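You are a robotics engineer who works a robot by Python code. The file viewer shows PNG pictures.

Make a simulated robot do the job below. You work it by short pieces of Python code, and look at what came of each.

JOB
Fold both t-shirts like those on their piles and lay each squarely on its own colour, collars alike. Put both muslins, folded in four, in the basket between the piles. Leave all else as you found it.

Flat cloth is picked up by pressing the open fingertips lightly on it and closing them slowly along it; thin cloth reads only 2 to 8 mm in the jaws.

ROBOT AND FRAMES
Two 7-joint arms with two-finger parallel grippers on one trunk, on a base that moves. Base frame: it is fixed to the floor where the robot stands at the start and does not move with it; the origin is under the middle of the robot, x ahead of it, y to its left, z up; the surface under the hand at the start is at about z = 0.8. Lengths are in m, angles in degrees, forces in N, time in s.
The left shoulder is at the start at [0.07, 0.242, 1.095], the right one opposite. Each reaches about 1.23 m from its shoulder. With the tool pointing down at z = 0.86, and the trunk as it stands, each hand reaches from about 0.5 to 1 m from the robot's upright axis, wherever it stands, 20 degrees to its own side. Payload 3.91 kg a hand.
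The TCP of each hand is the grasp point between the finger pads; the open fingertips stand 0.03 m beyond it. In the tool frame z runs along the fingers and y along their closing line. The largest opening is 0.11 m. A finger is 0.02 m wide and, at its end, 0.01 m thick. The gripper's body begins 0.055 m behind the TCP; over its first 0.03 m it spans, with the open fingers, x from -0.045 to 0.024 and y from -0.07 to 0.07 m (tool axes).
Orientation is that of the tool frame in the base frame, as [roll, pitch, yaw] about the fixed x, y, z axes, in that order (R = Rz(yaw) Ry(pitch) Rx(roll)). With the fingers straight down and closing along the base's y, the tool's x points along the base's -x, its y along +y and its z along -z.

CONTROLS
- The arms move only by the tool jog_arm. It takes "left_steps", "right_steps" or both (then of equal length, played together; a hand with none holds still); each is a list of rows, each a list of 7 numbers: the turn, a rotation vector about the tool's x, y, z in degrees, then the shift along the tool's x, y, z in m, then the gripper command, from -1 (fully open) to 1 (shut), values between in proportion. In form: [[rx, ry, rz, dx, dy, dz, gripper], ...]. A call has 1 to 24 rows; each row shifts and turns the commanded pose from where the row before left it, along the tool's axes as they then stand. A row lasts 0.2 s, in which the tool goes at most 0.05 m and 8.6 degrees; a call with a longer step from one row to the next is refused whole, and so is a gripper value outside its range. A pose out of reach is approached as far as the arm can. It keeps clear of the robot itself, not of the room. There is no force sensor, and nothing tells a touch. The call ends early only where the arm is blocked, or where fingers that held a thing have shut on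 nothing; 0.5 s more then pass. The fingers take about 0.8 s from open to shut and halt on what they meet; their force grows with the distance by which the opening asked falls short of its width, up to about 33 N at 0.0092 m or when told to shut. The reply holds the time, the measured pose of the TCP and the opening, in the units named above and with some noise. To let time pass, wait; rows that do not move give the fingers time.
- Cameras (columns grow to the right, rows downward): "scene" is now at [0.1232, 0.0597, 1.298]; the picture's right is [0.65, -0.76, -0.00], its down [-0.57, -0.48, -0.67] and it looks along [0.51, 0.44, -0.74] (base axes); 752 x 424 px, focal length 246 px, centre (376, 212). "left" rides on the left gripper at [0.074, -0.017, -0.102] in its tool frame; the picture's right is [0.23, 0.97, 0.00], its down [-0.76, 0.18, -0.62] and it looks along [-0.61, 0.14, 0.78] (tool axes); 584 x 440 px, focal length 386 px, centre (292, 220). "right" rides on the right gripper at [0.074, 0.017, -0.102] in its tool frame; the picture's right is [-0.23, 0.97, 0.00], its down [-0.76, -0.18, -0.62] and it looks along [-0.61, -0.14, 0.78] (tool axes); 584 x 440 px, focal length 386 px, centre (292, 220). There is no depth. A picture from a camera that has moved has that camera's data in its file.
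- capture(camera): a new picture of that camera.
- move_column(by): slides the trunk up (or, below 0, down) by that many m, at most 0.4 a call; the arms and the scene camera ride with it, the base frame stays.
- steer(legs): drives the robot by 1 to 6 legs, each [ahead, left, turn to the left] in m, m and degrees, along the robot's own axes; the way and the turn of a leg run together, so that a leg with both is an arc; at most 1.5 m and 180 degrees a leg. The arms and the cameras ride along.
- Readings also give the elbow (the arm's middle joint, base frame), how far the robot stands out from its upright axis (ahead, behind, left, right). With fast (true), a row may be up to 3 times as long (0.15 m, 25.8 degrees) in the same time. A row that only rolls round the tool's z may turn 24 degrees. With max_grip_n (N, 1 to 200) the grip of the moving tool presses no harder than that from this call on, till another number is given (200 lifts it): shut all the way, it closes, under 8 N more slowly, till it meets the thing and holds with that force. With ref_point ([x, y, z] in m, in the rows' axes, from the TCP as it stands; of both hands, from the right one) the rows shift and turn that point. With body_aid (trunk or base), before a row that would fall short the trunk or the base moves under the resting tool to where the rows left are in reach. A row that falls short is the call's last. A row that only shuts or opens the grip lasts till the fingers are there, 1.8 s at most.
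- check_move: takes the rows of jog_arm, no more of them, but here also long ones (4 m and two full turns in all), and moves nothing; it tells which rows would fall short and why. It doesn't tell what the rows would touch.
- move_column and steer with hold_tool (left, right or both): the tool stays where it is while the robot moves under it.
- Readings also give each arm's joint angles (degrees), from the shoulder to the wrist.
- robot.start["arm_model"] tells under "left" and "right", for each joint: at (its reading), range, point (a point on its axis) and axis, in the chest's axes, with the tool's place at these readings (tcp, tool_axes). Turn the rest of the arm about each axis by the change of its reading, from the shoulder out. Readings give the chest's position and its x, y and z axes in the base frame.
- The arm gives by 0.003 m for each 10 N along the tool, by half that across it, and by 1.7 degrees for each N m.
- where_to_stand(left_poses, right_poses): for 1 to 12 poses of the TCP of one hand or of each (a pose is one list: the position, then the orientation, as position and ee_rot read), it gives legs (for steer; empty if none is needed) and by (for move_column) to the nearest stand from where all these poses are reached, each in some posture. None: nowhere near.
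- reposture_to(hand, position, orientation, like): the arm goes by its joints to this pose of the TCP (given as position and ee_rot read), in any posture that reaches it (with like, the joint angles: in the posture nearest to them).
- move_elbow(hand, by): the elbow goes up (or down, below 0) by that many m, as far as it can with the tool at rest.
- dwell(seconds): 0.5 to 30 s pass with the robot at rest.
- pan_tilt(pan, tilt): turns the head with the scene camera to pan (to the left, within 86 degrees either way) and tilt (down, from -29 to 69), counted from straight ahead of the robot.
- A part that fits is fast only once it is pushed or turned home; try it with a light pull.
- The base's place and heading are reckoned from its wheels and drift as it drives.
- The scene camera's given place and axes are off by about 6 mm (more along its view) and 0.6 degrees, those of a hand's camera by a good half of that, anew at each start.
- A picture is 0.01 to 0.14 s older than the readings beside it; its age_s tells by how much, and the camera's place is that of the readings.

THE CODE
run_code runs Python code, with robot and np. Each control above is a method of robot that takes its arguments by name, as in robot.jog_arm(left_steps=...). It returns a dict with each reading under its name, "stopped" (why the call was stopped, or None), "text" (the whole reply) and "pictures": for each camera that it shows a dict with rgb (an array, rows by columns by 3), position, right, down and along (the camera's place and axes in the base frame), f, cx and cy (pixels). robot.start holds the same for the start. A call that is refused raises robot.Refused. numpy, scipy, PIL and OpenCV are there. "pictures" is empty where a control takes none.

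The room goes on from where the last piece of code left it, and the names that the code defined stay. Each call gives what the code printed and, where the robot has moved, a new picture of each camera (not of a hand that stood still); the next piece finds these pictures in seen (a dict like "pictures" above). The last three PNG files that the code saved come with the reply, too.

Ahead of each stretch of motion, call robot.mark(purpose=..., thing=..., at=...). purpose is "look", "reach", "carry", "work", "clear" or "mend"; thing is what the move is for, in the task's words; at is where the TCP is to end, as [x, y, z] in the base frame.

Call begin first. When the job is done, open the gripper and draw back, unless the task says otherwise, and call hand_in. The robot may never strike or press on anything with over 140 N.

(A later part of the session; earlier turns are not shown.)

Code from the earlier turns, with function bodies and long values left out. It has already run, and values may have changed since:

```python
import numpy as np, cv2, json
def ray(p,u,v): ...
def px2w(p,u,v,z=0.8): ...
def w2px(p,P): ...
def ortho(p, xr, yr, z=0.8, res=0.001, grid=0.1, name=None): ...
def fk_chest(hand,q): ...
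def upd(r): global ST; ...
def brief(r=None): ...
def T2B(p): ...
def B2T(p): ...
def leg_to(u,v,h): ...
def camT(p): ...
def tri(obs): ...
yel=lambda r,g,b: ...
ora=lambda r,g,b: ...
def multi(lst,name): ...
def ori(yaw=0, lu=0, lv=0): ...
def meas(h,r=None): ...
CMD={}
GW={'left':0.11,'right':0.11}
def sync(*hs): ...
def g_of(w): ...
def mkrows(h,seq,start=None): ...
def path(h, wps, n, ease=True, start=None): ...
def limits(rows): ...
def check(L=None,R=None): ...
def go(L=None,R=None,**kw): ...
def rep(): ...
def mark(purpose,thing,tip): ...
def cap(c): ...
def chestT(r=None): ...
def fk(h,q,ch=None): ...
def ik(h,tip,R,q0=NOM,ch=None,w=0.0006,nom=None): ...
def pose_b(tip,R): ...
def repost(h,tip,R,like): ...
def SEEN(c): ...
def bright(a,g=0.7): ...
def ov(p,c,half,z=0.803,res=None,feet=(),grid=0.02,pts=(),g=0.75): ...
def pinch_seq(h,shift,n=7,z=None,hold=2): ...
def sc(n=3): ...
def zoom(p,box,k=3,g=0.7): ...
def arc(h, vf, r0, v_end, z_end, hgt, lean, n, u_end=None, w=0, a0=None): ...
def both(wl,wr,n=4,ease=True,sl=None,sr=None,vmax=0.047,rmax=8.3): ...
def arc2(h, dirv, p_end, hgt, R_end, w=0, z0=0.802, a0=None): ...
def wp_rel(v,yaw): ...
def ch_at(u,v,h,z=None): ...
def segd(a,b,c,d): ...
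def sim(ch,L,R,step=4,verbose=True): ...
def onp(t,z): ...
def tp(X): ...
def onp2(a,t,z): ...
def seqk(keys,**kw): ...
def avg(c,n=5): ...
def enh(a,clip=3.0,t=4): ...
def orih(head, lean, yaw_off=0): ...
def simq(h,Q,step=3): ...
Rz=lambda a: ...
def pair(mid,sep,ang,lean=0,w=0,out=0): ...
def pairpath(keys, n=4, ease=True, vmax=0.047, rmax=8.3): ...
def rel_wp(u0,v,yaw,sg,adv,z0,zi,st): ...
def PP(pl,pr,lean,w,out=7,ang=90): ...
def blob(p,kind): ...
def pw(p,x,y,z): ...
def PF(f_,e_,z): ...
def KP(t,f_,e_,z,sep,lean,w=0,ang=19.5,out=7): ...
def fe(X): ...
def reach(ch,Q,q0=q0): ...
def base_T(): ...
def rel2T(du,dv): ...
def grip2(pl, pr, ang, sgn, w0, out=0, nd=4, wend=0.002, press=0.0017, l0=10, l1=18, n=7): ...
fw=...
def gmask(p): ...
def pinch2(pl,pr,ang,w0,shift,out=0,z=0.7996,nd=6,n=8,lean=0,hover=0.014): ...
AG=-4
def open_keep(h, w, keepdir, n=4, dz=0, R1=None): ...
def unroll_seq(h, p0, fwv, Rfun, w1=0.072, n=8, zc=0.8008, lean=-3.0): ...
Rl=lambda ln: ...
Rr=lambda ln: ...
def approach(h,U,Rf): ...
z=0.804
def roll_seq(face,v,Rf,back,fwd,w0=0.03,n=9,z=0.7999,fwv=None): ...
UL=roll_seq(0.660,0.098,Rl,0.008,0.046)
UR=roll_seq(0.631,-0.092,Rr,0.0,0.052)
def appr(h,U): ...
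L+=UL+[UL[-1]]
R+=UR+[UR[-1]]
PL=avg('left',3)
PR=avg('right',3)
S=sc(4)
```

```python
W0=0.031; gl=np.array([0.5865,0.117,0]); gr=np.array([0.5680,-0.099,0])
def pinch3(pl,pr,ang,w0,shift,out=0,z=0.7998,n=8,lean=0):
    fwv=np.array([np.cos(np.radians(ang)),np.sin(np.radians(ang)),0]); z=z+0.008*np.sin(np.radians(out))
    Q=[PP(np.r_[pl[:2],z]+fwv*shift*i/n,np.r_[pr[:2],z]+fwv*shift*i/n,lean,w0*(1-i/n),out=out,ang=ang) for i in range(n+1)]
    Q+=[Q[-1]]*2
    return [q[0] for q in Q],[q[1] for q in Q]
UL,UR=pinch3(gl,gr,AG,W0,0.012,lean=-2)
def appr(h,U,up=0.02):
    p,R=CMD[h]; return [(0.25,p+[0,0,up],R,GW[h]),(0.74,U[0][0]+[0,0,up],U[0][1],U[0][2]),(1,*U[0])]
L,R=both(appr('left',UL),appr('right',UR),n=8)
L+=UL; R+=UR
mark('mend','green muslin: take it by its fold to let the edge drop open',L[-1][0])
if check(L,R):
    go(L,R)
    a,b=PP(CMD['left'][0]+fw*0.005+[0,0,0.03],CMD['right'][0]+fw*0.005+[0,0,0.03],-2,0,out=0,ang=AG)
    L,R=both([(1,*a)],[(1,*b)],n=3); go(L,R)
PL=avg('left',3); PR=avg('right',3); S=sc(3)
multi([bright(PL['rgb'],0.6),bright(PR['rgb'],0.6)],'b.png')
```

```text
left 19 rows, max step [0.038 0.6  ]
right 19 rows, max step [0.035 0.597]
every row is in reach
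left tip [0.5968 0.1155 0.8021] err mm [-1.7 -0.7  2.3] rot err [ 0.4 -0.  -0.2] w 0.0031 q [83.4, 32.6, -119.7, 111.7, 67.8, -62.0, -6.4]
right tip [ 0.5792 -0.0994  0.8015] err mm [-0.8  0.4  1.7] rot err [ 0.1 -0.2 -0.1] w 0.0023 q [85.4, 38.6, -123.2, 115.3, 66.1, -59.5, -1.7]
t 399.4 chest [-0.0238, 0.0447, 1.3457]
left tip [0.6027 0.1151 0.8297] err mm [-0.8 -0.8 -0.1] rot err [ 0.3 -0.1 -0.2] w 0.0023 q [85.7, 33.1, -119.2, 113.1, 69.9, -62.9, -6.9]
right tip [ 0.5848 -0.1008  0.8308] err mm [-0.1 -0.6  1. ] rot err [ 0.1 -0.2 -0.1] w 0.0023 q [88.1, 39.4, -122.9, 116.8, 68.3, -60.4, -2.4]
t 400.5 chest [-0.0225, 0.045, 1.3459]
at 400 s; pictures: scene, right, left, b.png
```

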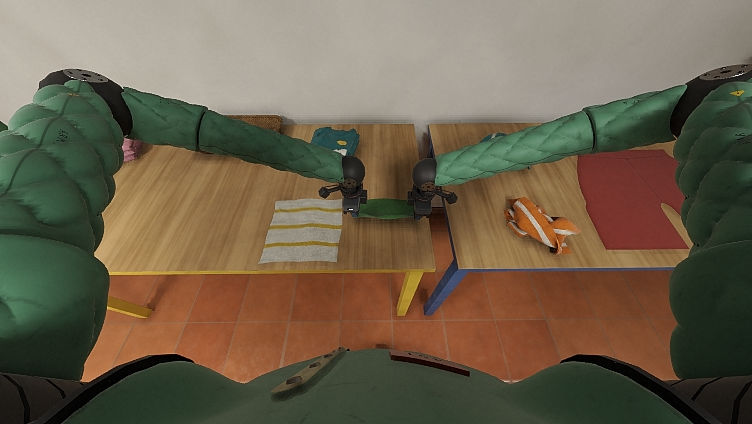

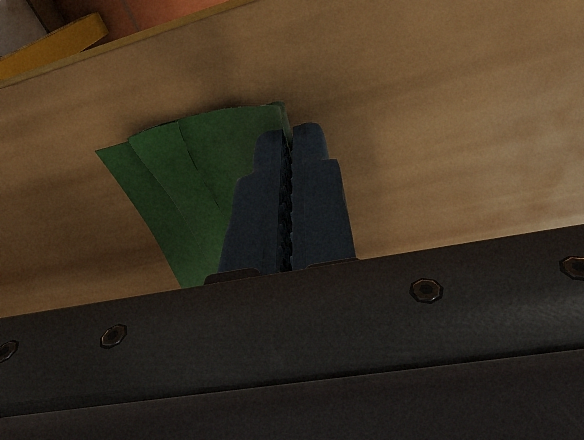

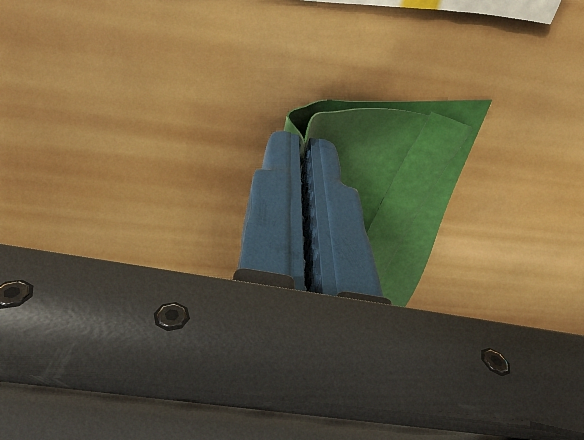

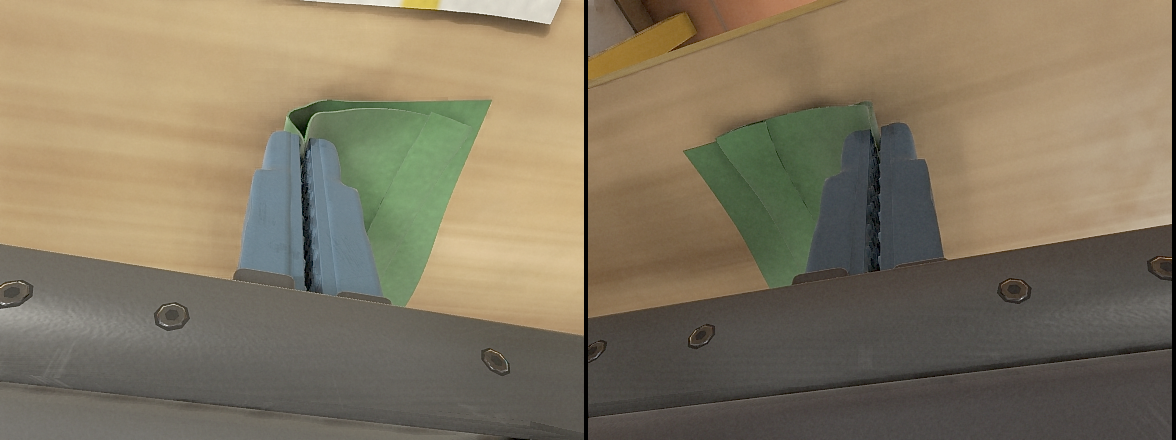

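```python
pl,pr=CMD['left'][0].copy(),CMD['right'][0].copy(); ev=np.array([-fw[1],fw[0],0])
a1,b1=PP(pl+fw*0.03+ev*0.002+[0,0,0.06],pr+fw*0.03-ev*0.002+[0,0,0.06],0,0,out=0,ang=AG)
a,b=PP(pl+fw*0.08+ev*0.003+[0,0,0.125],pr+fw*0.08-ev*0.003+[0,0,0.125],0,0,out=0,ang=AG)
L,R=both([(0.45,*a1),(1,*a)],[(0.45,*b1),(1,*b)],n=5)
go(L,R)
PL=avg('left',3); PR=avg('right',3); S=sc(5)
multi([zoom(PL,(170,0,450,260),3,0.6),zoom(PR,(140,0,420,260),3,0.5)],'b.png')
multi([enh(zoom(S,(330,140,450,230),9,0.6),2)],'c.png')
```

```text
left tip [0.6824 0.112  0.9545] err mm [-1.1 -1.2 -0.3] rot err [ 0.1  0.1 -0.3] w 0.0023 q [94.1, 33.6, -113.5, 108.4, 85.9, -68.7, -18.4]
right tip [ 0.664  -0.1088  0.9563] err mm [-0.6 -0.   1.5] rot err [ 0.1 -0.2 -0.1] w 0.0023 q [97.2, 40.6, -117.6, 112.7, 85.3, -66.5, -14.9]
t 401.9 chest [-0.0213, 0.0448, 1.3455]
at 403 s; pictures: scene, right, left, b.png, c.png
```

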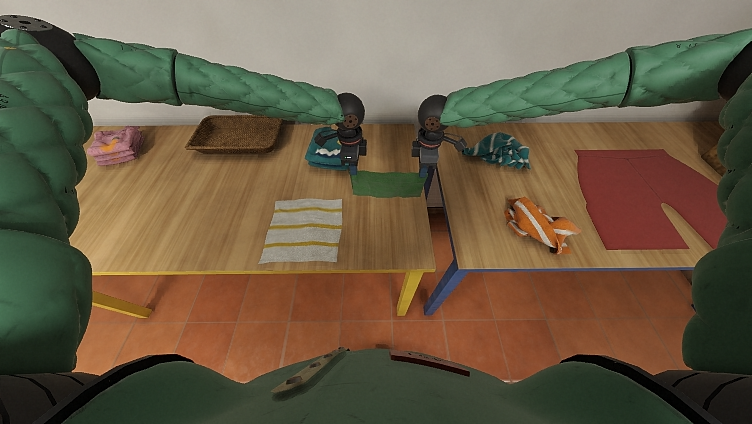

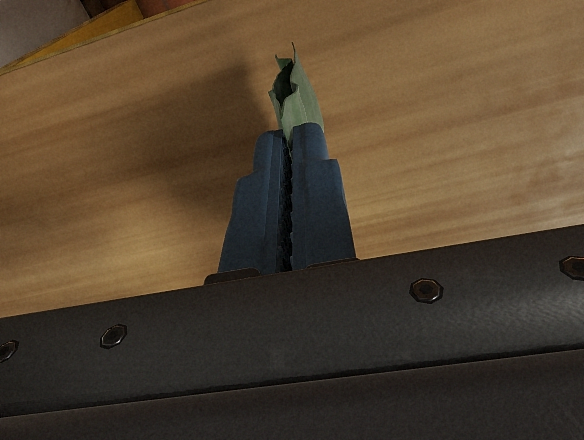

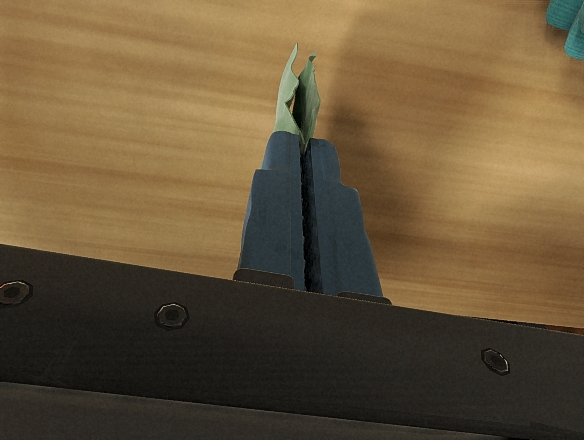

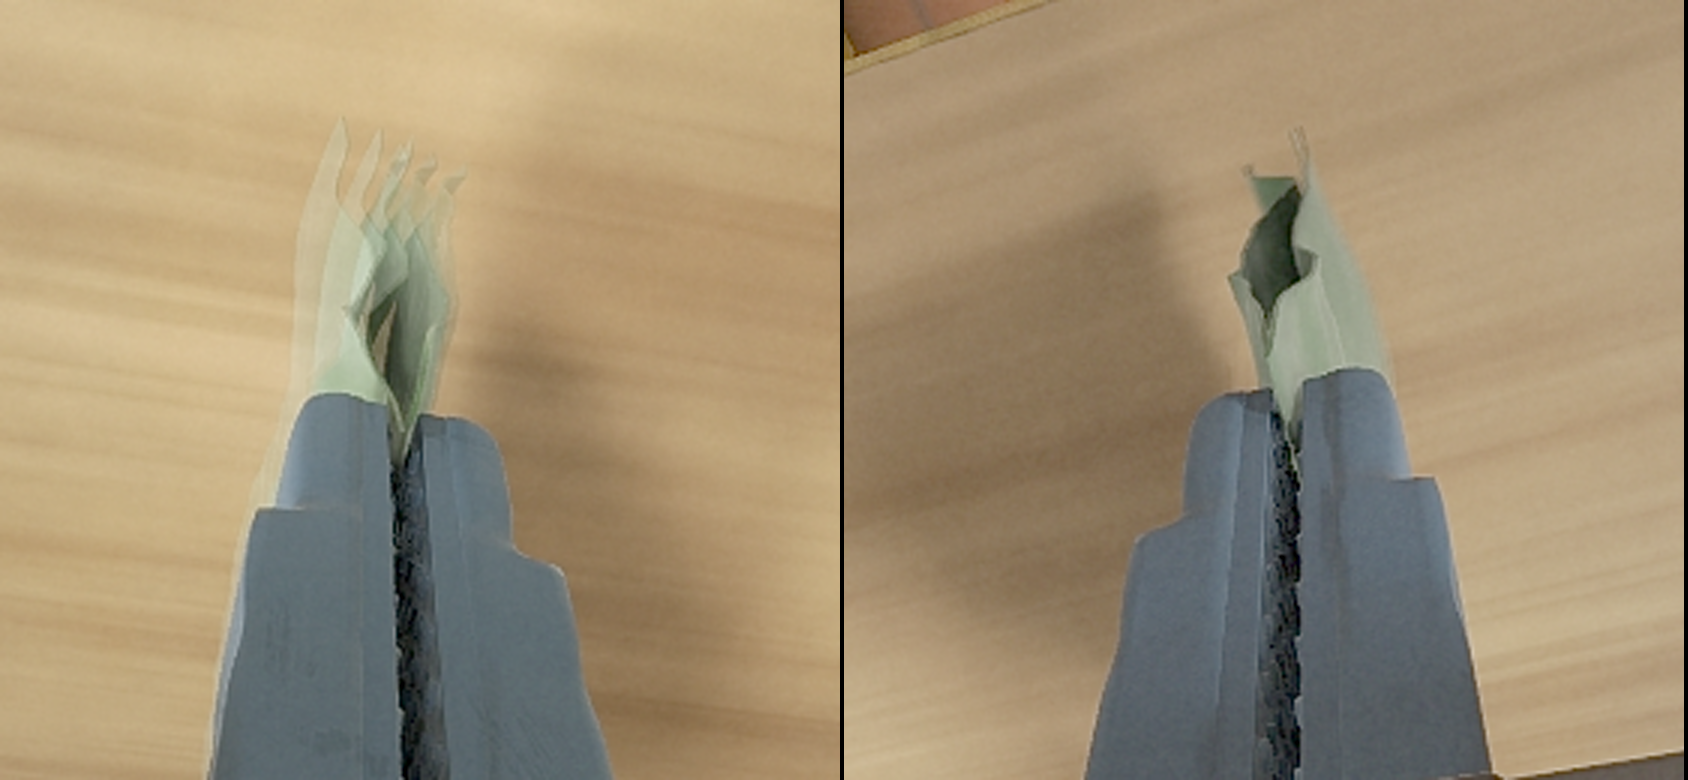

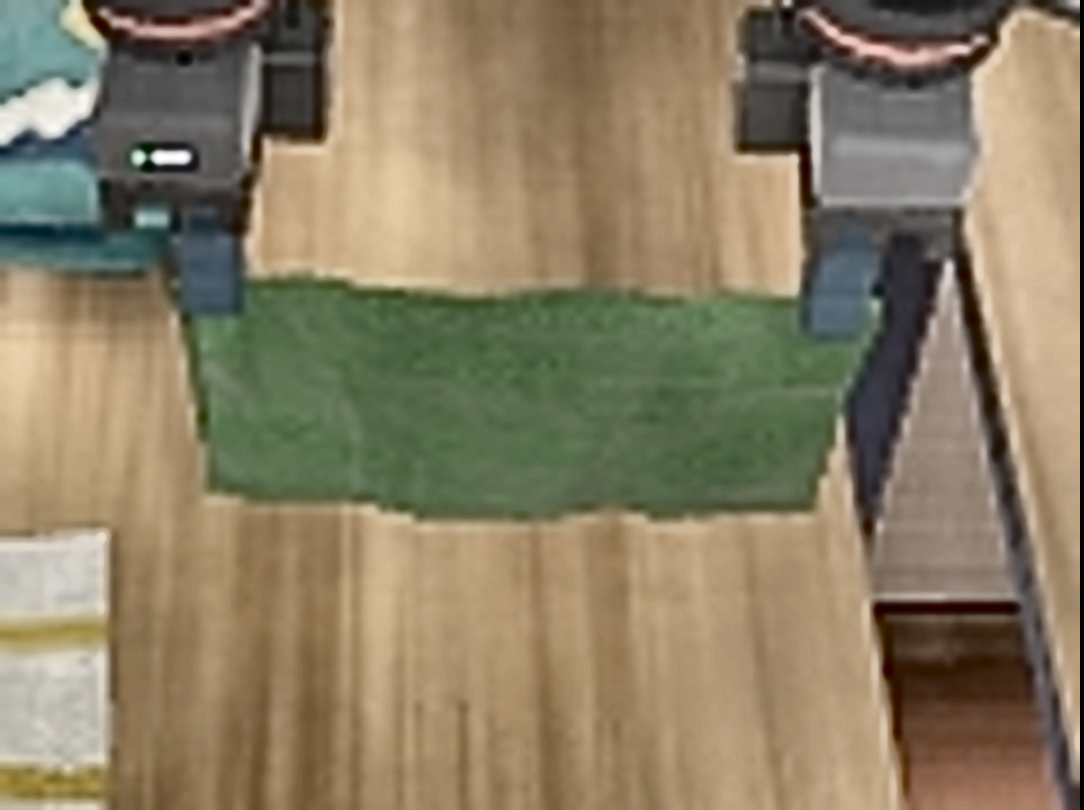

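```python
pl,pr=CMD['left'][0].copy(),CMD['right'][0].copy()
wl=[];wr=[]
for t,df,z,ln in [(0.2,-0.014,0.925,-3),(0.42,-0.046,0.892,-10),(0.64,-0.086,0.857,-20),(0.84,-0.120,0.826,-30),(1,-0.138,0.8095,-35)]:
    a,b=PP(np.r_[(pl+fw*df)[:2],z],np.r_[(pr+fw*df)[:2],z],ln,0,out=0,ang=AG); wl.append((t,*a)); wr.append((t,*b))
L,R=both(wl,wr,n=12)
mark('work','green muslin: lay it down folded in half',L[-1][0])
if check(L,R):
    go(L,R)
    L=open_keep('left',0.016,-fw,2); R=open_keep('right',0.016,-fw,2)
    for Q in (L,R):
        p,Rm,w=Q[-1]; Q+=[(p-Rm[:,2]*d,Rm,w) for d in (0.006,0.02,0.04)]
    mark('clear','green muslin',L[-1][0]); go(L,R)
PL=avg('left',3); PR=avg('right',3); S=sc(5)
multi([bright(PL['rgb'],0.6),bright(PR['rgb'],0.6)],'b.png')
multi([ov(PL,(0.59,0.07),0.1,z=0.803),ov(PR,(0.58,-0.05),0.1,z=0.803)],'a.png')
multi([enh(ov(S,(0.60,0.01),0.18,z=0.803),2)],'c.png')
```

```text
left 12 rows, max step [0.034 5.777]
right 12 rows, max step [0.034 5.777]
every row is in reach
left tip [0.5446 0.1226 0.8091] err mm [-1.2 -0.3 -0.4] rot err [ 0.   0.2 -0.4] w 0.0023 q [77.1, 35.2, -124.8, 127.1, 17.2, -75.7, 22.6]
right tip [ 0.5271 -0.0987  0.81  ] err mm [0.2 0.4 0.5] rot err [-0.1 -0.3 -0.2] w 0.0023 q [75.6, 41.0, -124.9, 129.8, 15.0, -78.7, 25.6]
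t 406.1 chest [-0.0239, 0.0451, 1.3453]
left tip [0.5275 0.1245 0.8462] err mm [-1.2  0.5 -0.1] rot err [ 0.   0.2 -0.3] w 0.0164 q [79.3, 36.2, -124.2, 131.7, 19.1, -78.5, 22.6]
right tip [ 0.5087 -0.0978  0.8462] err mm [-1.   0.1 -0.1] rot err [-0.1 -0.2 -0.2] w 0.0164 q [77.1, 42.2, -123.8, 134.4, 16.7, -81.8, 25.1]
t 407.5 chest [-0.0248, 0.0448, 1.3453]
at 407 s; pictures: scene, right, left, b.png, a.png, c.png
```

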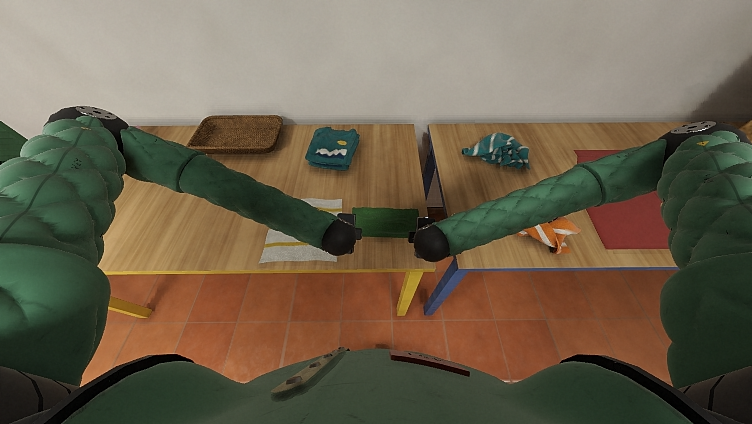

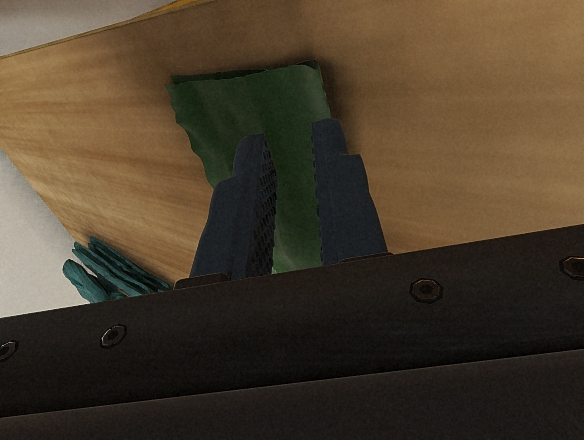

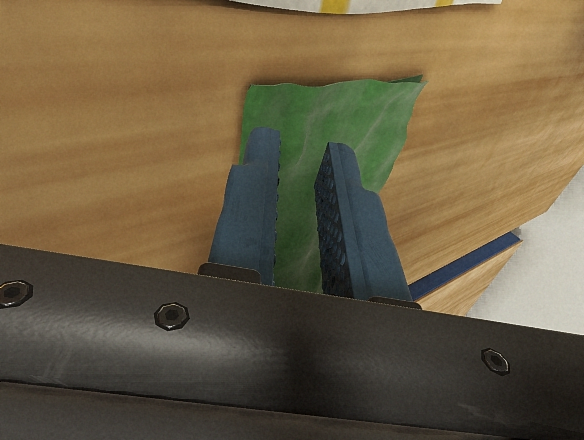

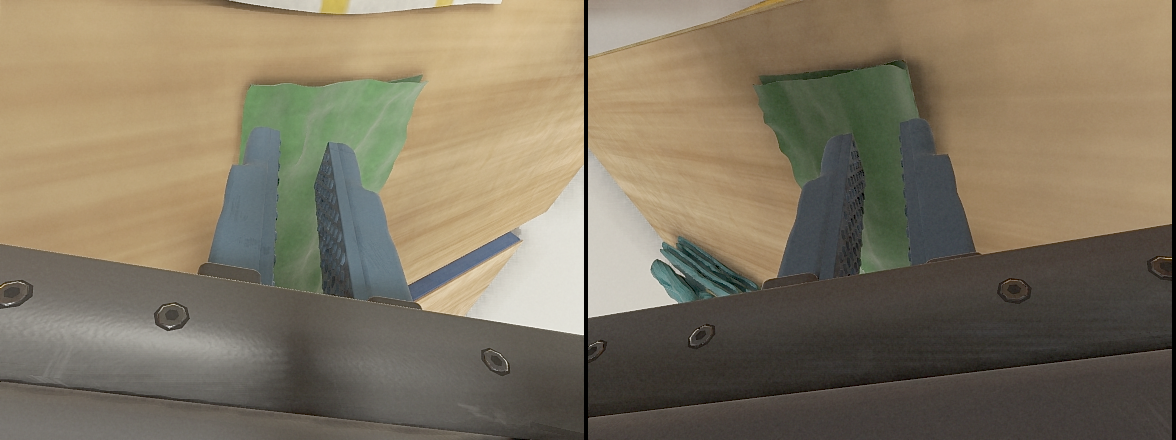

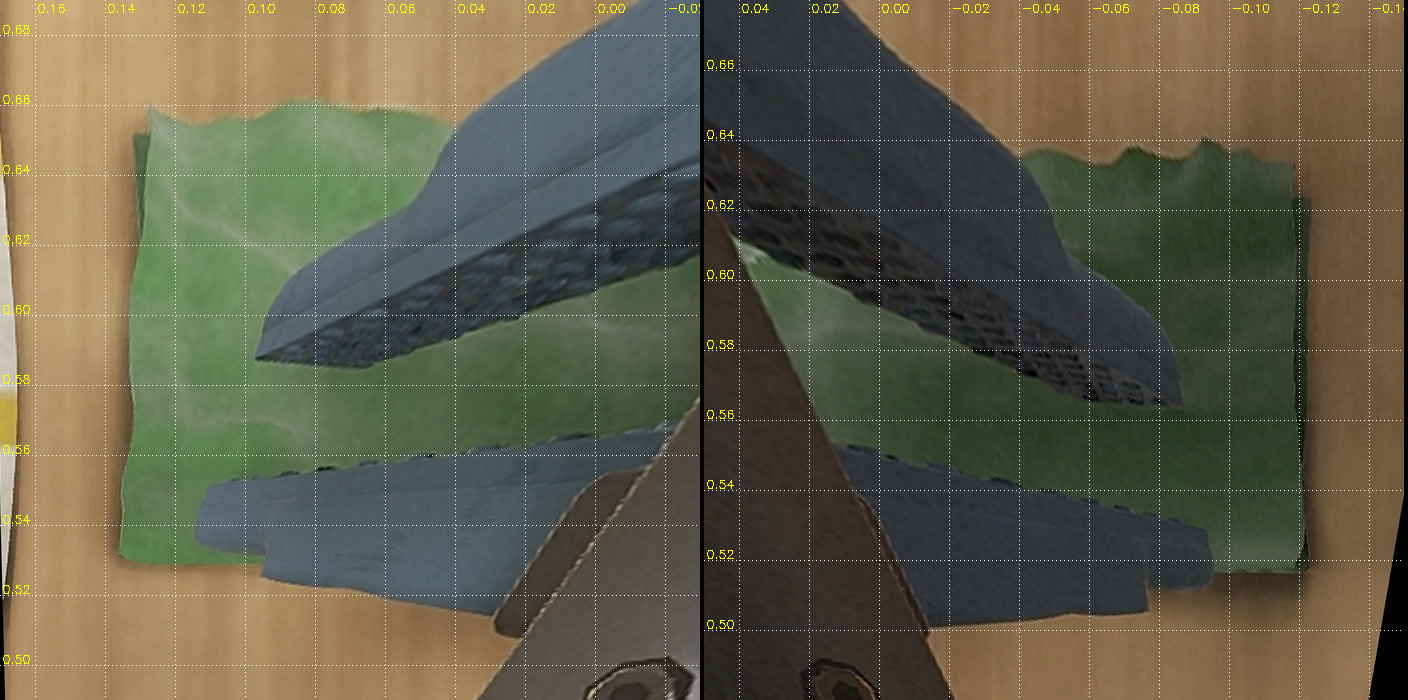

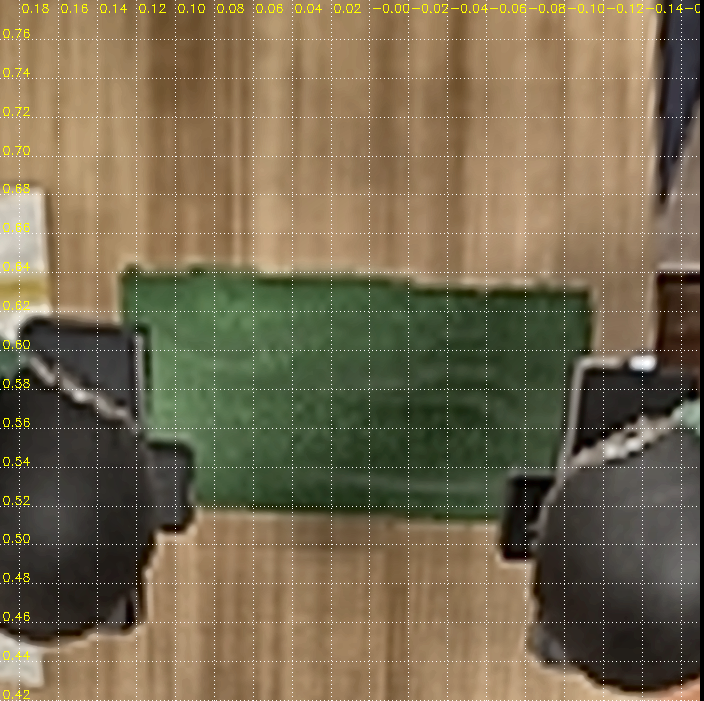

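```python
sync()
ml=(CMD['left'][0]+CMD['right'][0])/2; W0=0.046; A2=87.5
keys=[(0,*ml,0.222,AG,-35,0.016,0),(0.5,0.56,0.01,0.872,0.16,42,-14,0.035,5),(1,0.580,0.008,0.828,0.086,A2,0,W0,10)]
L,R=pairpath(keys,n=12)
print(len(L),sim(chestT(),L,R,step=3)[:2])
mark('reach','green muslin, middle of the strip',[0.537,0.01,0.802])
if check(L,R): go(L,R)
PL=avg('left',3); PR=avg('right',3); S=sc(4)
multi([bright(PL['rgb'],0.6),bright(PR['rgb'],0.6)],'b.png')
multi([ov(PL,(0.58,0.008),0.14,z=0.803,feet=[(*CMD['left'],W0),(*CMD['right'],W0)]),ov(PR,(0.58,0.008),0.14,z=0.803,feet=[(*CMD['left'],W0),(*CMD['right'],W0)])],'a.png')
multi([ov(S,(0.58,0.008),0.18,z=0.803,feet=[(*CMD['left'],W0),(*CMD['right'],W0)])],'c.png')
```

```text
0 0.221 [  79.   36. -124.  131.   21.  -79.   24.] [  78.   43. -123.  133.   19.  -78.   21.]
3 0.217 [  80.   34. -121.  131.   31.  -81.   31.] [  79.   46. -119.  131.   27.  -68.    6.]
6 0.208 [  80.   32. -117.  129.   44.  -83.   43.] [  80.   46. -113.  124.   46.  -57.  -22.]
9 0.195 [  79.   29. -112.  126.   54.  -82.   61.] [  80.   42. -108.  115.   70.  -58.  -59.]
12 0.179 [  77.   28. -110.  122.   57.  -78.   78.] [  79.   35. -107.  107.   82.  -64.  -84.]
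15 0.167 [  75.   27. -110.  119.   56.  -76.   91.] [  79.   31. -108.  103.   85.  -69.  -98.]
18 0.157 [  74.   26. -110.  117.   54.  -75.   98.] [  79.   29. -109.  101.   85.  -71. -105.]
19 (np.float64(0.157), np.float64(0.0))
left 19 rows, max step [0.011 7.778]
right 19 rows, max step [0.018 8.186]
every row is in reach
left tip [0.5379 0.0098 0.8275] err mm [ 0.9 -0.  -0.5] rot err [-0.1  0.   0.2] w 0.0464 q [60.0, 28.6, -93.9, 117.9, 47.4, -86.6, 90.3]
right tip [0.6245 0.0063 0.8279] err mm [ 1.5  0.1 -0.1] rot err [ 0.1  0.2 -0.2] w 0.0464 q [91.3, 23.8, -125.4, 102.5, 94.1, -57.5, -103.8]
t 411.7 chest [-0.0217, 0.0457, 1.3464]
at 412 s; pictures: scene, right, left, b.png, a.png, c.png
```

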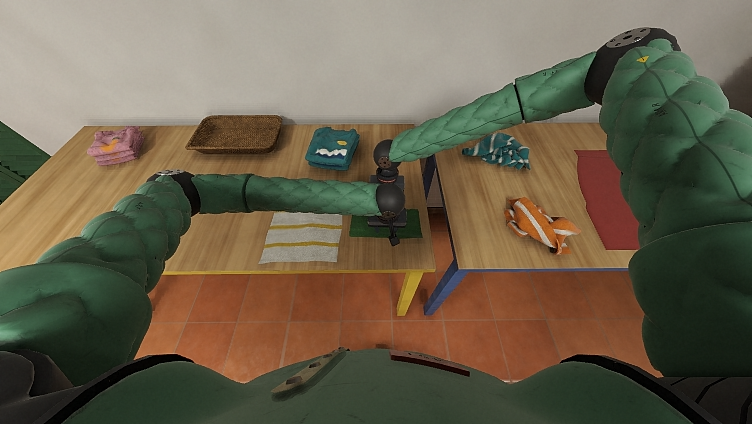

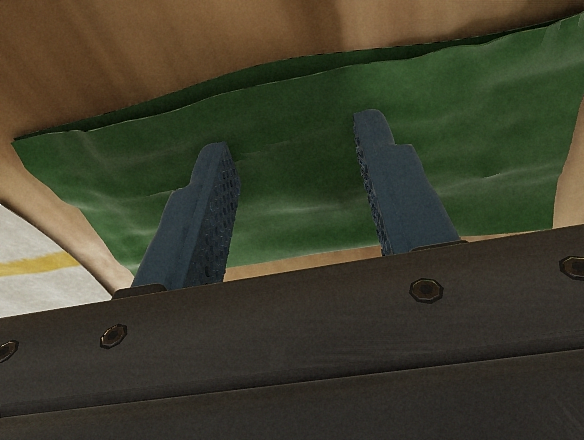

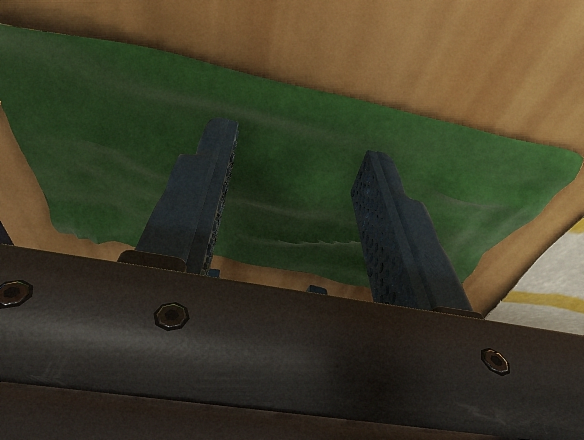

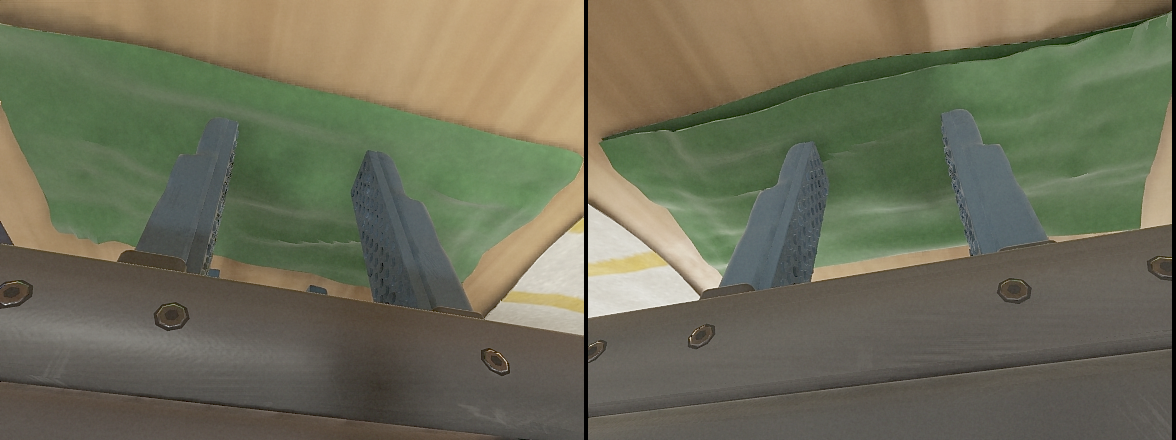

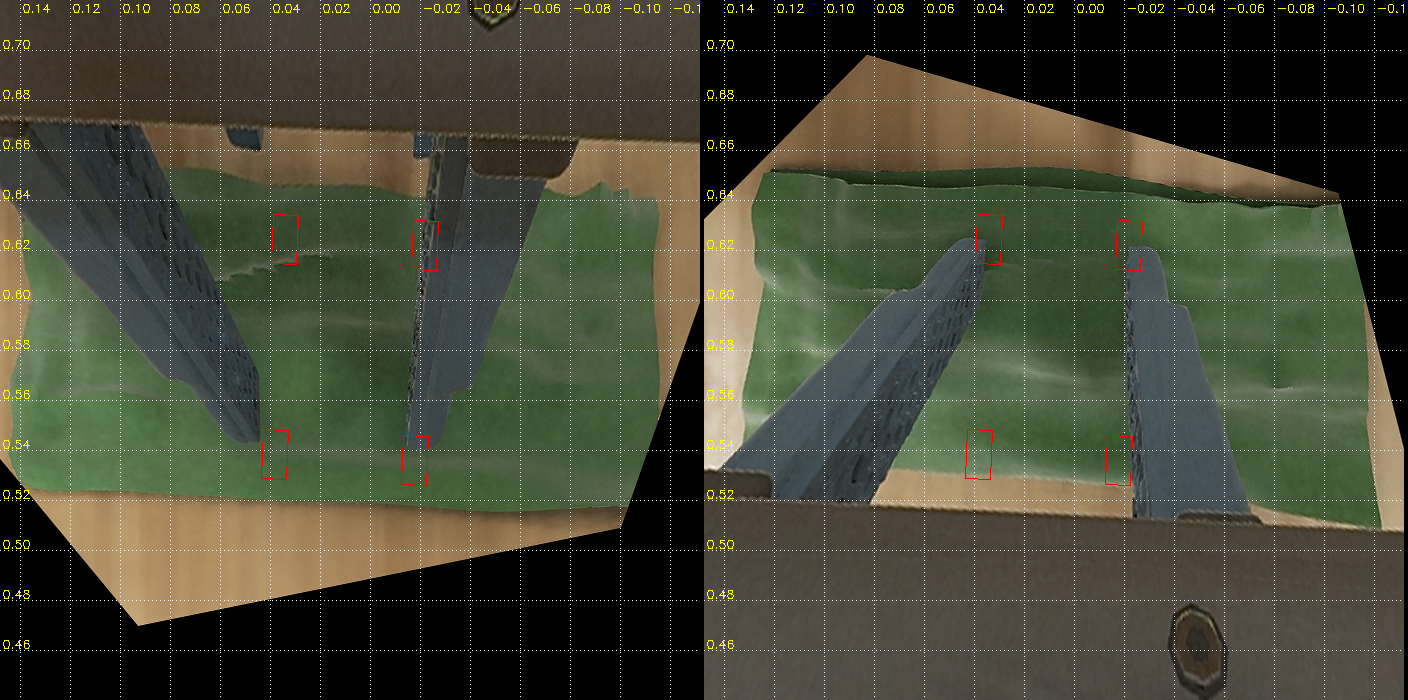

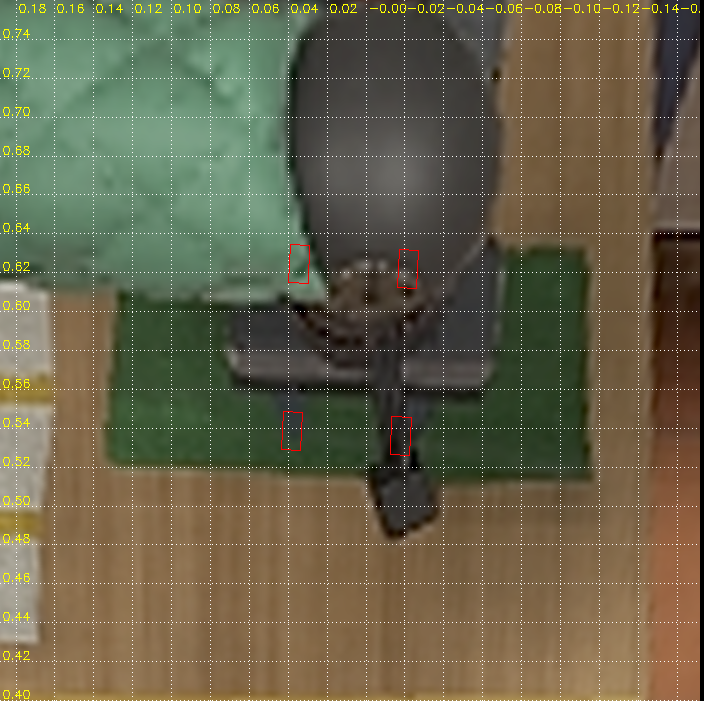

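```python
gl=np.array([0.536,0.010,0]); gr=np.array([0.626,0.006,0])
UL,UR=pinch3(gl,gr,A2,W0,0.0,out=10,z=0.7997,n=9)
L,R=both([(1,*UL[0])],[(1,*UR[0])],n=4)
L+=UL; R+=UR
if check(L,R):
    go(L,R)
    mark('work','green muslin: second fold, lift it by its middle',[0.536,0.01,0.95])
    a,b=PP(CMD['left'][0]+[-0.001,0,0.045],CMD['right'][0]+[0.001,0,0.045],0,0,out=10,ang=A2)
    L,R=both([(1,*a)],[(1,*b)],n=3); go(L,R)
PL=avg('left',2); PR=avg('right',2); S=sc(3)
multi([bright(PL['rgb'],0.6),bright(PR['rgb'],0.6)],'b.png')
```

```text
left 16 rows, max step [0.009 0.   ]
right 16 rows, max step [0.009 0.   ]
every row is in reach
left tip [0.5373 0.0094 0.8032] err mm [ 1.3 -0.6  2.1] rot err [ 0.1 -0.5 -0.1] w 0.007 q [58.3, 28.3, -94.7, 116.1, 45.2, -85.2, 89.6]
right tip [0.6263 0.007  0.8034] err mm [0.3 1.  2.3] rot err [ 0.1  0.1 -0.1] w 0.0027 q [89.2, 23.0, -125.8, 100.4, 93.1, -56.5, -104.5]
t 420.9 chest [-0.0234, 0.0455, 1.3474]
left tip [0.536  0.0094 0.8455] err mm [ 1.  -0.6 -0.6] rot err [ 0.1 -0.3  0. ] w 0.002 q [61.2, 28.6, -93.3, 119.5, 48.7, -88.1, 90.9]
right tip [0.628  0.0058 0.8468] err mm [ 1.  -0.2  0.7] rot err [ 0.1  0.1 -0.1] w 0.0027 q [93.1, 24.2, -125.1, 103.5, 95.5, -58.2, -104.2]
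t 422.1 chest [-0.0218, 0.0455, 1.3429]
at 422 s; pictures: scene, right, left, b.png
```

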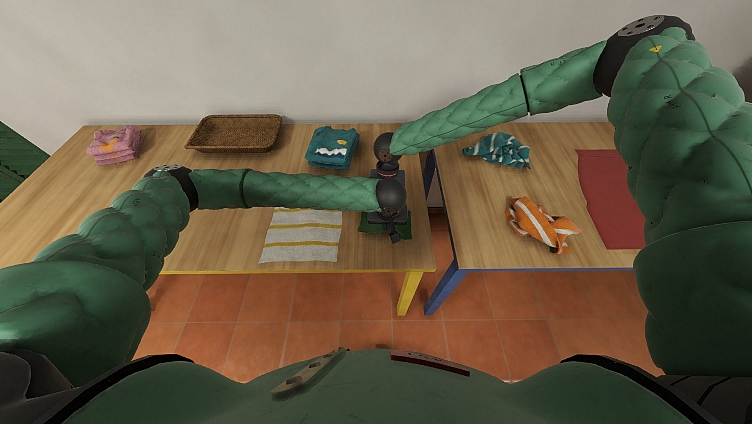

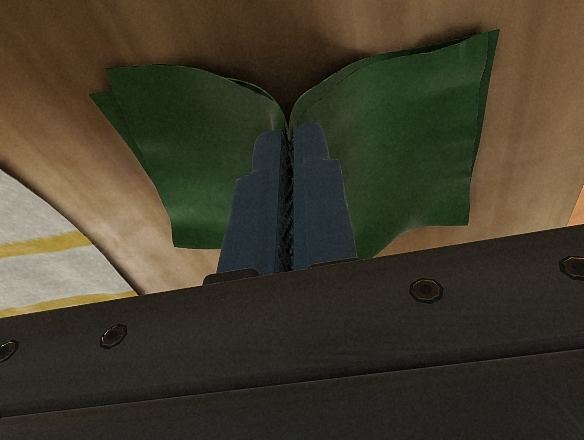

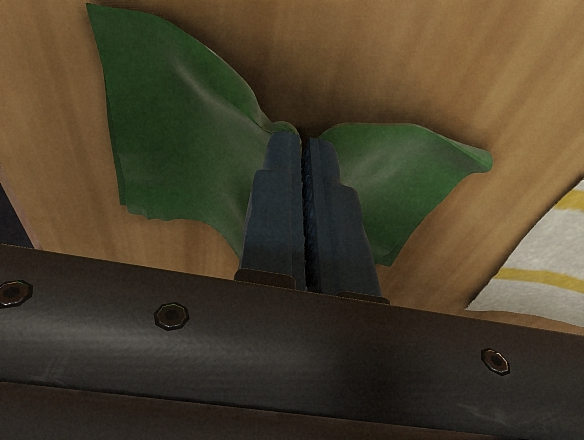

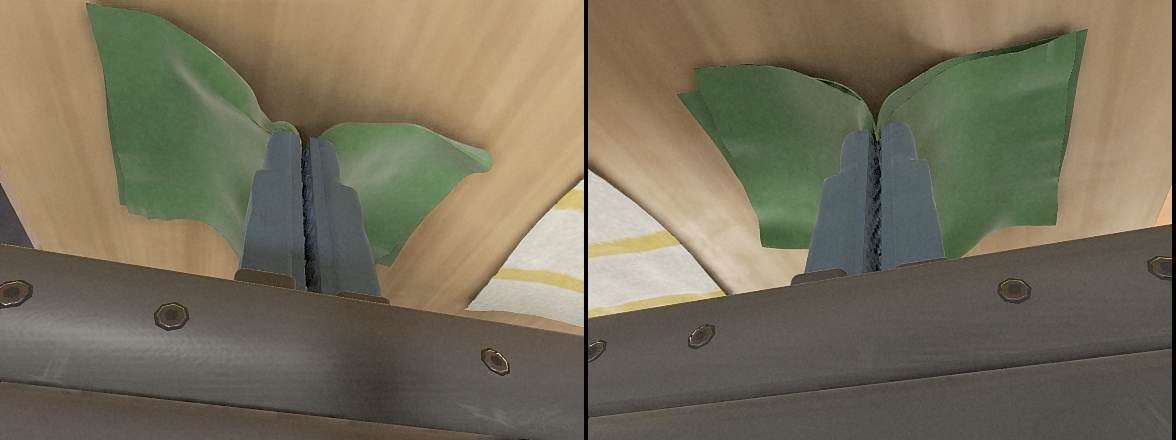

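```python
ml=(CMD['left'][0]+CMD['right'][0])/2
keys=[(0,*ml,0.092,A2,0,0,10),(0.3,ml[0],ml[1],0.935,0.093,A2-3,0,0,10),(0.55,0.61,0.04,0.975,0.093,55,-3,0,10),(1,0.70,0.14,0.99,0.093,-4.9,-8,0,10)]
L,R=pairpath(keys,n=14)
print(len(L),sim(chestT(),L,R,step=3,verbose=False))
mark('carry','folded green muslin to the basket',[0.98,0.75,0.82])
if check(L,R) and go(L,R):
    leg=leg_to(0.07,0.45,4); print(leg)
    r=upd(robot.steer(legs=[leg])); print(r['stopped']); sync(); rep(); print(base_T())
PL=avg('left',1); PR=avg('right',1); S=sc(5)
multi([bright(PL['rgb'],0.6),bright(PR['rgb'],0.6)],'b.png')
multi([zoom(S,(290,100,450,230),7)],'c.png')
multi([ov(PL,(0.95,0.63),0.22,z=0.86),ov(PR,(0.95,0.63),0.22,z=0.86)],'a.png')
```

```text
29 (np.float64(0.165), np.float64(0.0), {'left': array([ 65.8939,  47.5437, -75.3602, 112.0513,  72.3067, -79.6969, -31.8711]), 'right': array([ 101.552 ,   21.5454, -119.3069,  106.2426,   84.973 ,  -53.0411,   -0.2658])})
left 29 rows, max step [0.02  7.808]
right 29 rows, max step [0.011 7.948]
every row is in reach
left tip [0.7035 0.186  0.9906] err mm [-0.5 -0.3  0.6] rot err [-0.1 -0.4  0.2] w 0.002 q [79.4, 48.4, -91.9, 113.4, 76.2, -70.9, -27.5]
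right tip [0.6953 0.095  0.9908] err mm [-0.7  1.3  0.8] rot err [ 0.  -0.2  0.2] w 0.0027 q [105.9, 20.1, -124.1, 107.9, 86.4, -48.3, 1.4]
t 430.2 chest [-0.0221, 0.0484, 1.3452]
[0.10890458807775621, 0.3973752752151405, 4.899999999999999]
None
left tip [0.7873 0.6444 0.9901] err mm [0. 0. 0.] rot err [0. 0. 0.] w 0.002 q [79.3, 48.5, -91.9, 113.4, 76.2, -70.9, -27.6]
right tip [0.7869 0.5527 0.9905] err mm [0. 0. 0.] rot err [0. 0. 0.] w 0.0027 q [105.9, 20.1, -124.1, 107.8, 86.4, -48.3, 1.4]
t 433.7 chest [0.0074, 0.4565, 1.3452]
(np.float64(0.0694485553840624), np.float64(0.4413078269814244), 3.8000000000000007)
at 434 s; pictures: scene, right, left, b.png, c.png, a.png
```

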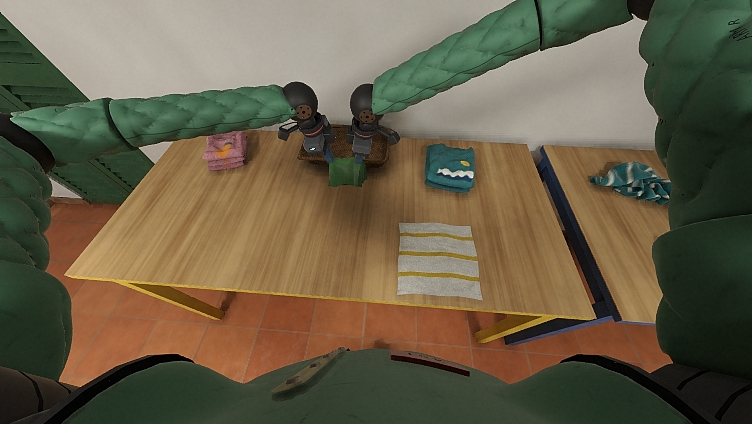

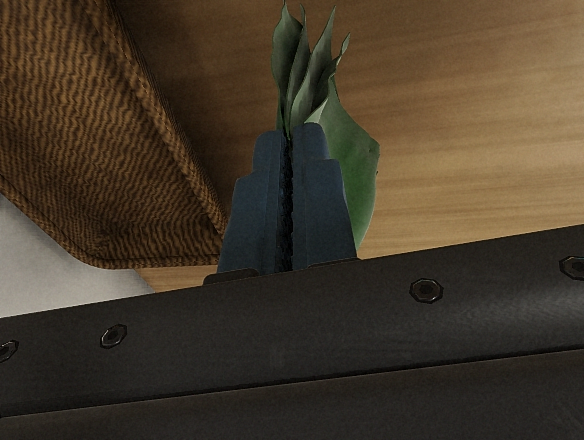

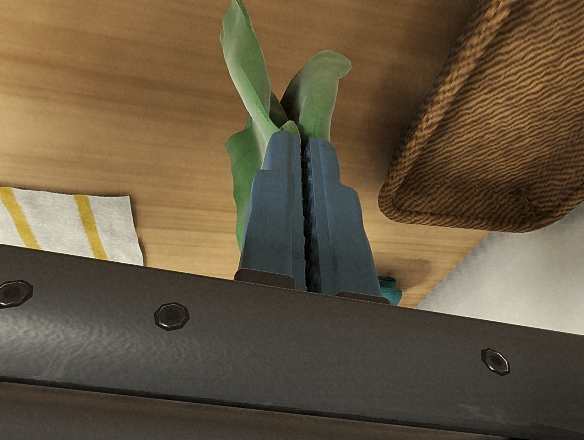

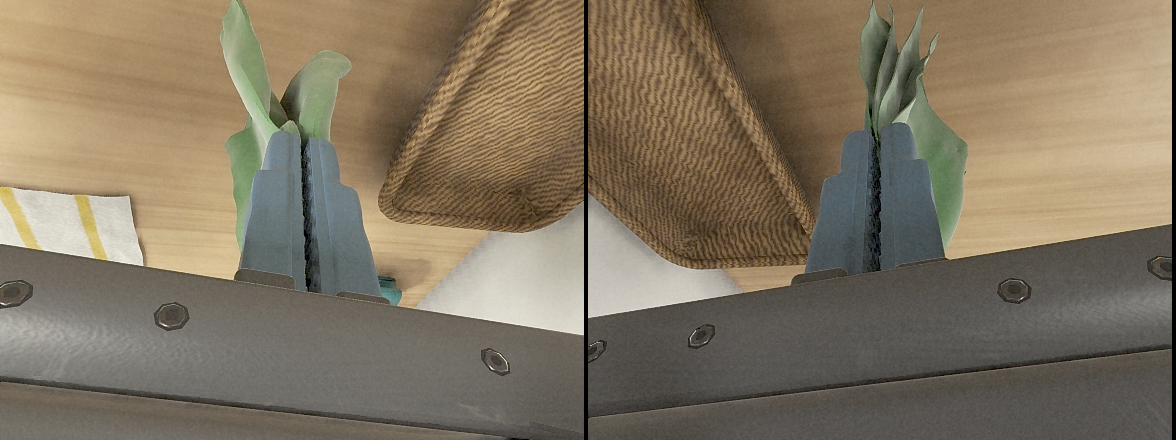

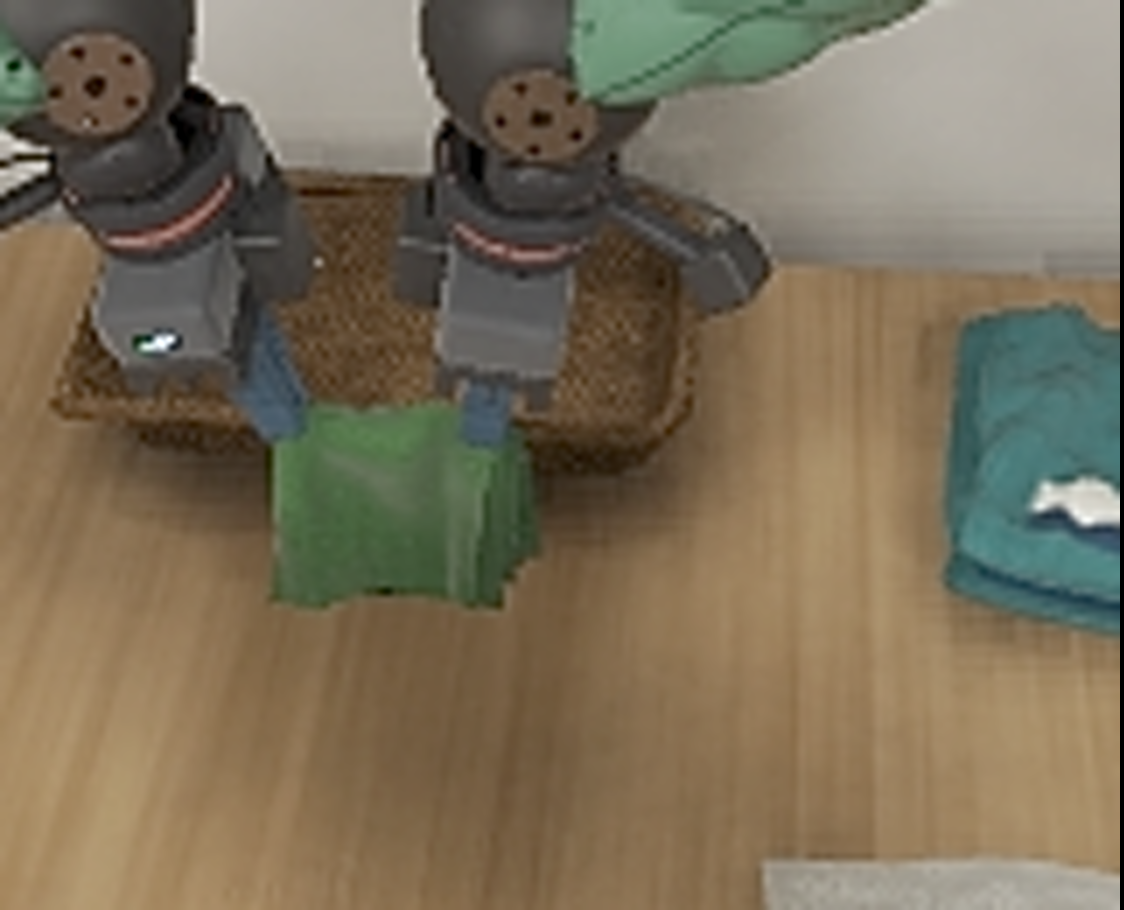

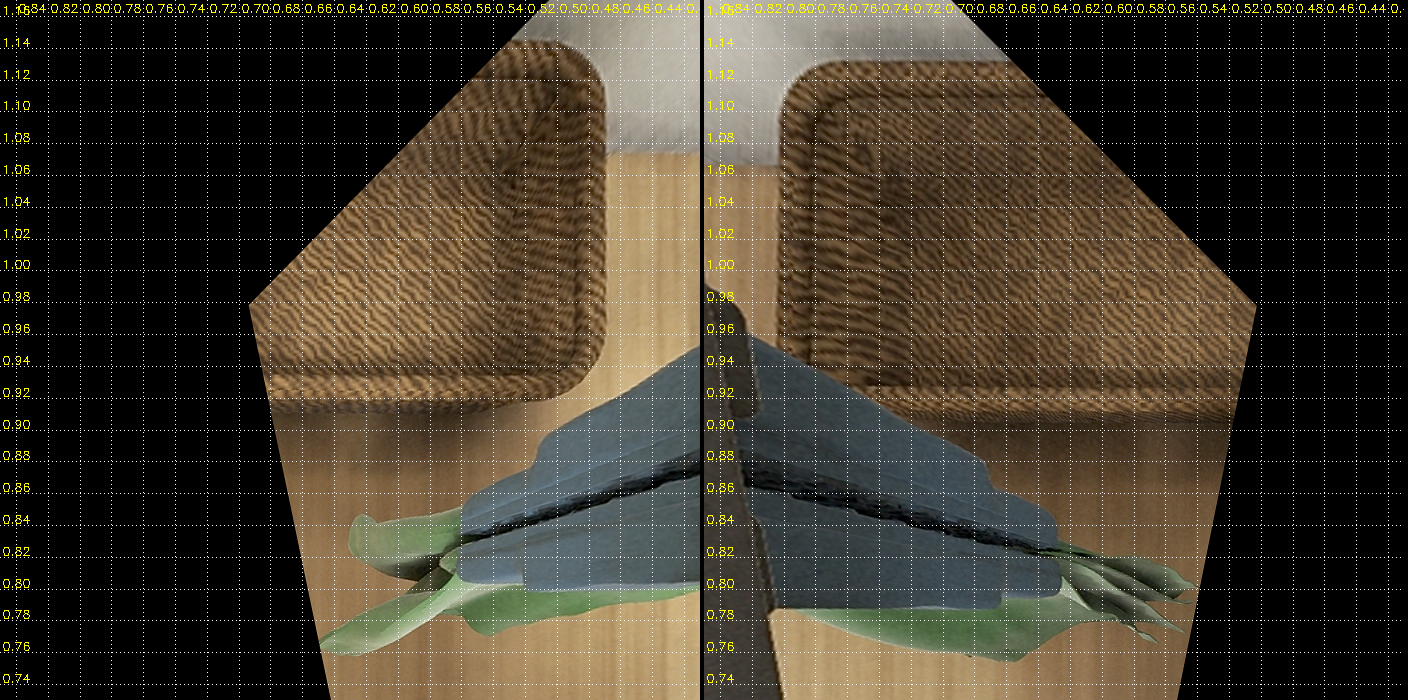

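```python
ml=(CMD['left'][0]+CMD['right'][0])/2; VB=0.702
keys=[(0,*ml,0.092,0,-8,0,10),(0.45,1.02,0.68,1.0,0.097,0,-26,0,10),(0.8,1.116,VB,0.99,0.098,0,-36,0,10)]
L,R=pairpath(keys,n=12,vmax=0.04)
keys2=[(0,1.116,VB,0.99,0.098,0,-36,0,10),(0.2,1.104,VB,0.957,0.098,0,-34,0,10),(0.42,1.073,VB,0.918,0.098,0,-29,0,10),(0.64,1.033,VB,0.874,0.098,0,-23,0,10),(0.85,0.995,VB,0.838,0.098,0,-17,0,10),(1,0.980,VB,0.823,0.098,0,-14,0,10)]
L2,R2=pairpath(keys2,n=13)
print(len(L),len(L2),sim(chestT(),L+L2,R+R2,step=3)[:2]); check(L+L2,R+R2)
print('white',[pw(S,*x,0.802).round(4) for x in [(399,223),(470.5,226),(482,299.5),(397,295)]])
multi([enh(ov(S,(0.555,0.285),0.16,z=0.802),1.5)],'c.png')
```

```text
0 0.166 [ 79.  48. -92. 110.  77. -70. -30.] [ 105.   19. -124.  104.   87.  -48.   -0.]
3 0.167 [ 79.  47. -90. 103.  75. -67. -36.] [ 104.   15. -123.   96.   86.  -48.   -3.]
6 0.168 [ 78.  44. -89.  90.  72. -60. -44.] [ 101.    9. -123.   81.   83.  -46.   -8.]
9 0.168 [ 77.  40. -87.  80.  70. -53. -49.] [  98.    4. -124.   68.   80.  -43.  -10.]
12 0.168 [ 76.  38. -86.  74.  68. -48. -52.] [  96.    2. -125.   62.   77.  -40.  -11.]
15 0.167 [ 76.  37. -86.  72.  67. -47. -52.] [  95.    1. -125.   60.   76.  -39.  -10.]
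18 0.168 [ 74.  37. -87.  72.  68. -47. -52.] [  93.    1. -125.   60.   77.  -39.  -11.]
21 0.17 [ 72.  38. -88.  75.  71. -50. -53.] [  90.    2. -124.   62.   82.  -41.  -14.]
24 0.171 [ 69.  39. -90.  77.  75. -54. -54.] [  87.    3. -123.   64.   87.  -43.  -18.]
27 0.171 [ 69.  39. -90.  77.  77. -56. -55.] [  86.    3. -122.   64.   89.  -45.  -20.]
15 13 (np.float64(0.166), np.float64(0.0))
left 28 rows, max step [0.038 3.224]
right 28 rows, max step [0.038 3.224]
every row is in reach
white [array([0.6748, 0.4077, 0.802 ]), array([0.6804, 0.1576, 0.802 ]), array([0.4286, 0.1609, 0.802 ]), array([0.4239, 0.4092, 0.802 ])]
at 434 s; pictures: scene, c.png
```

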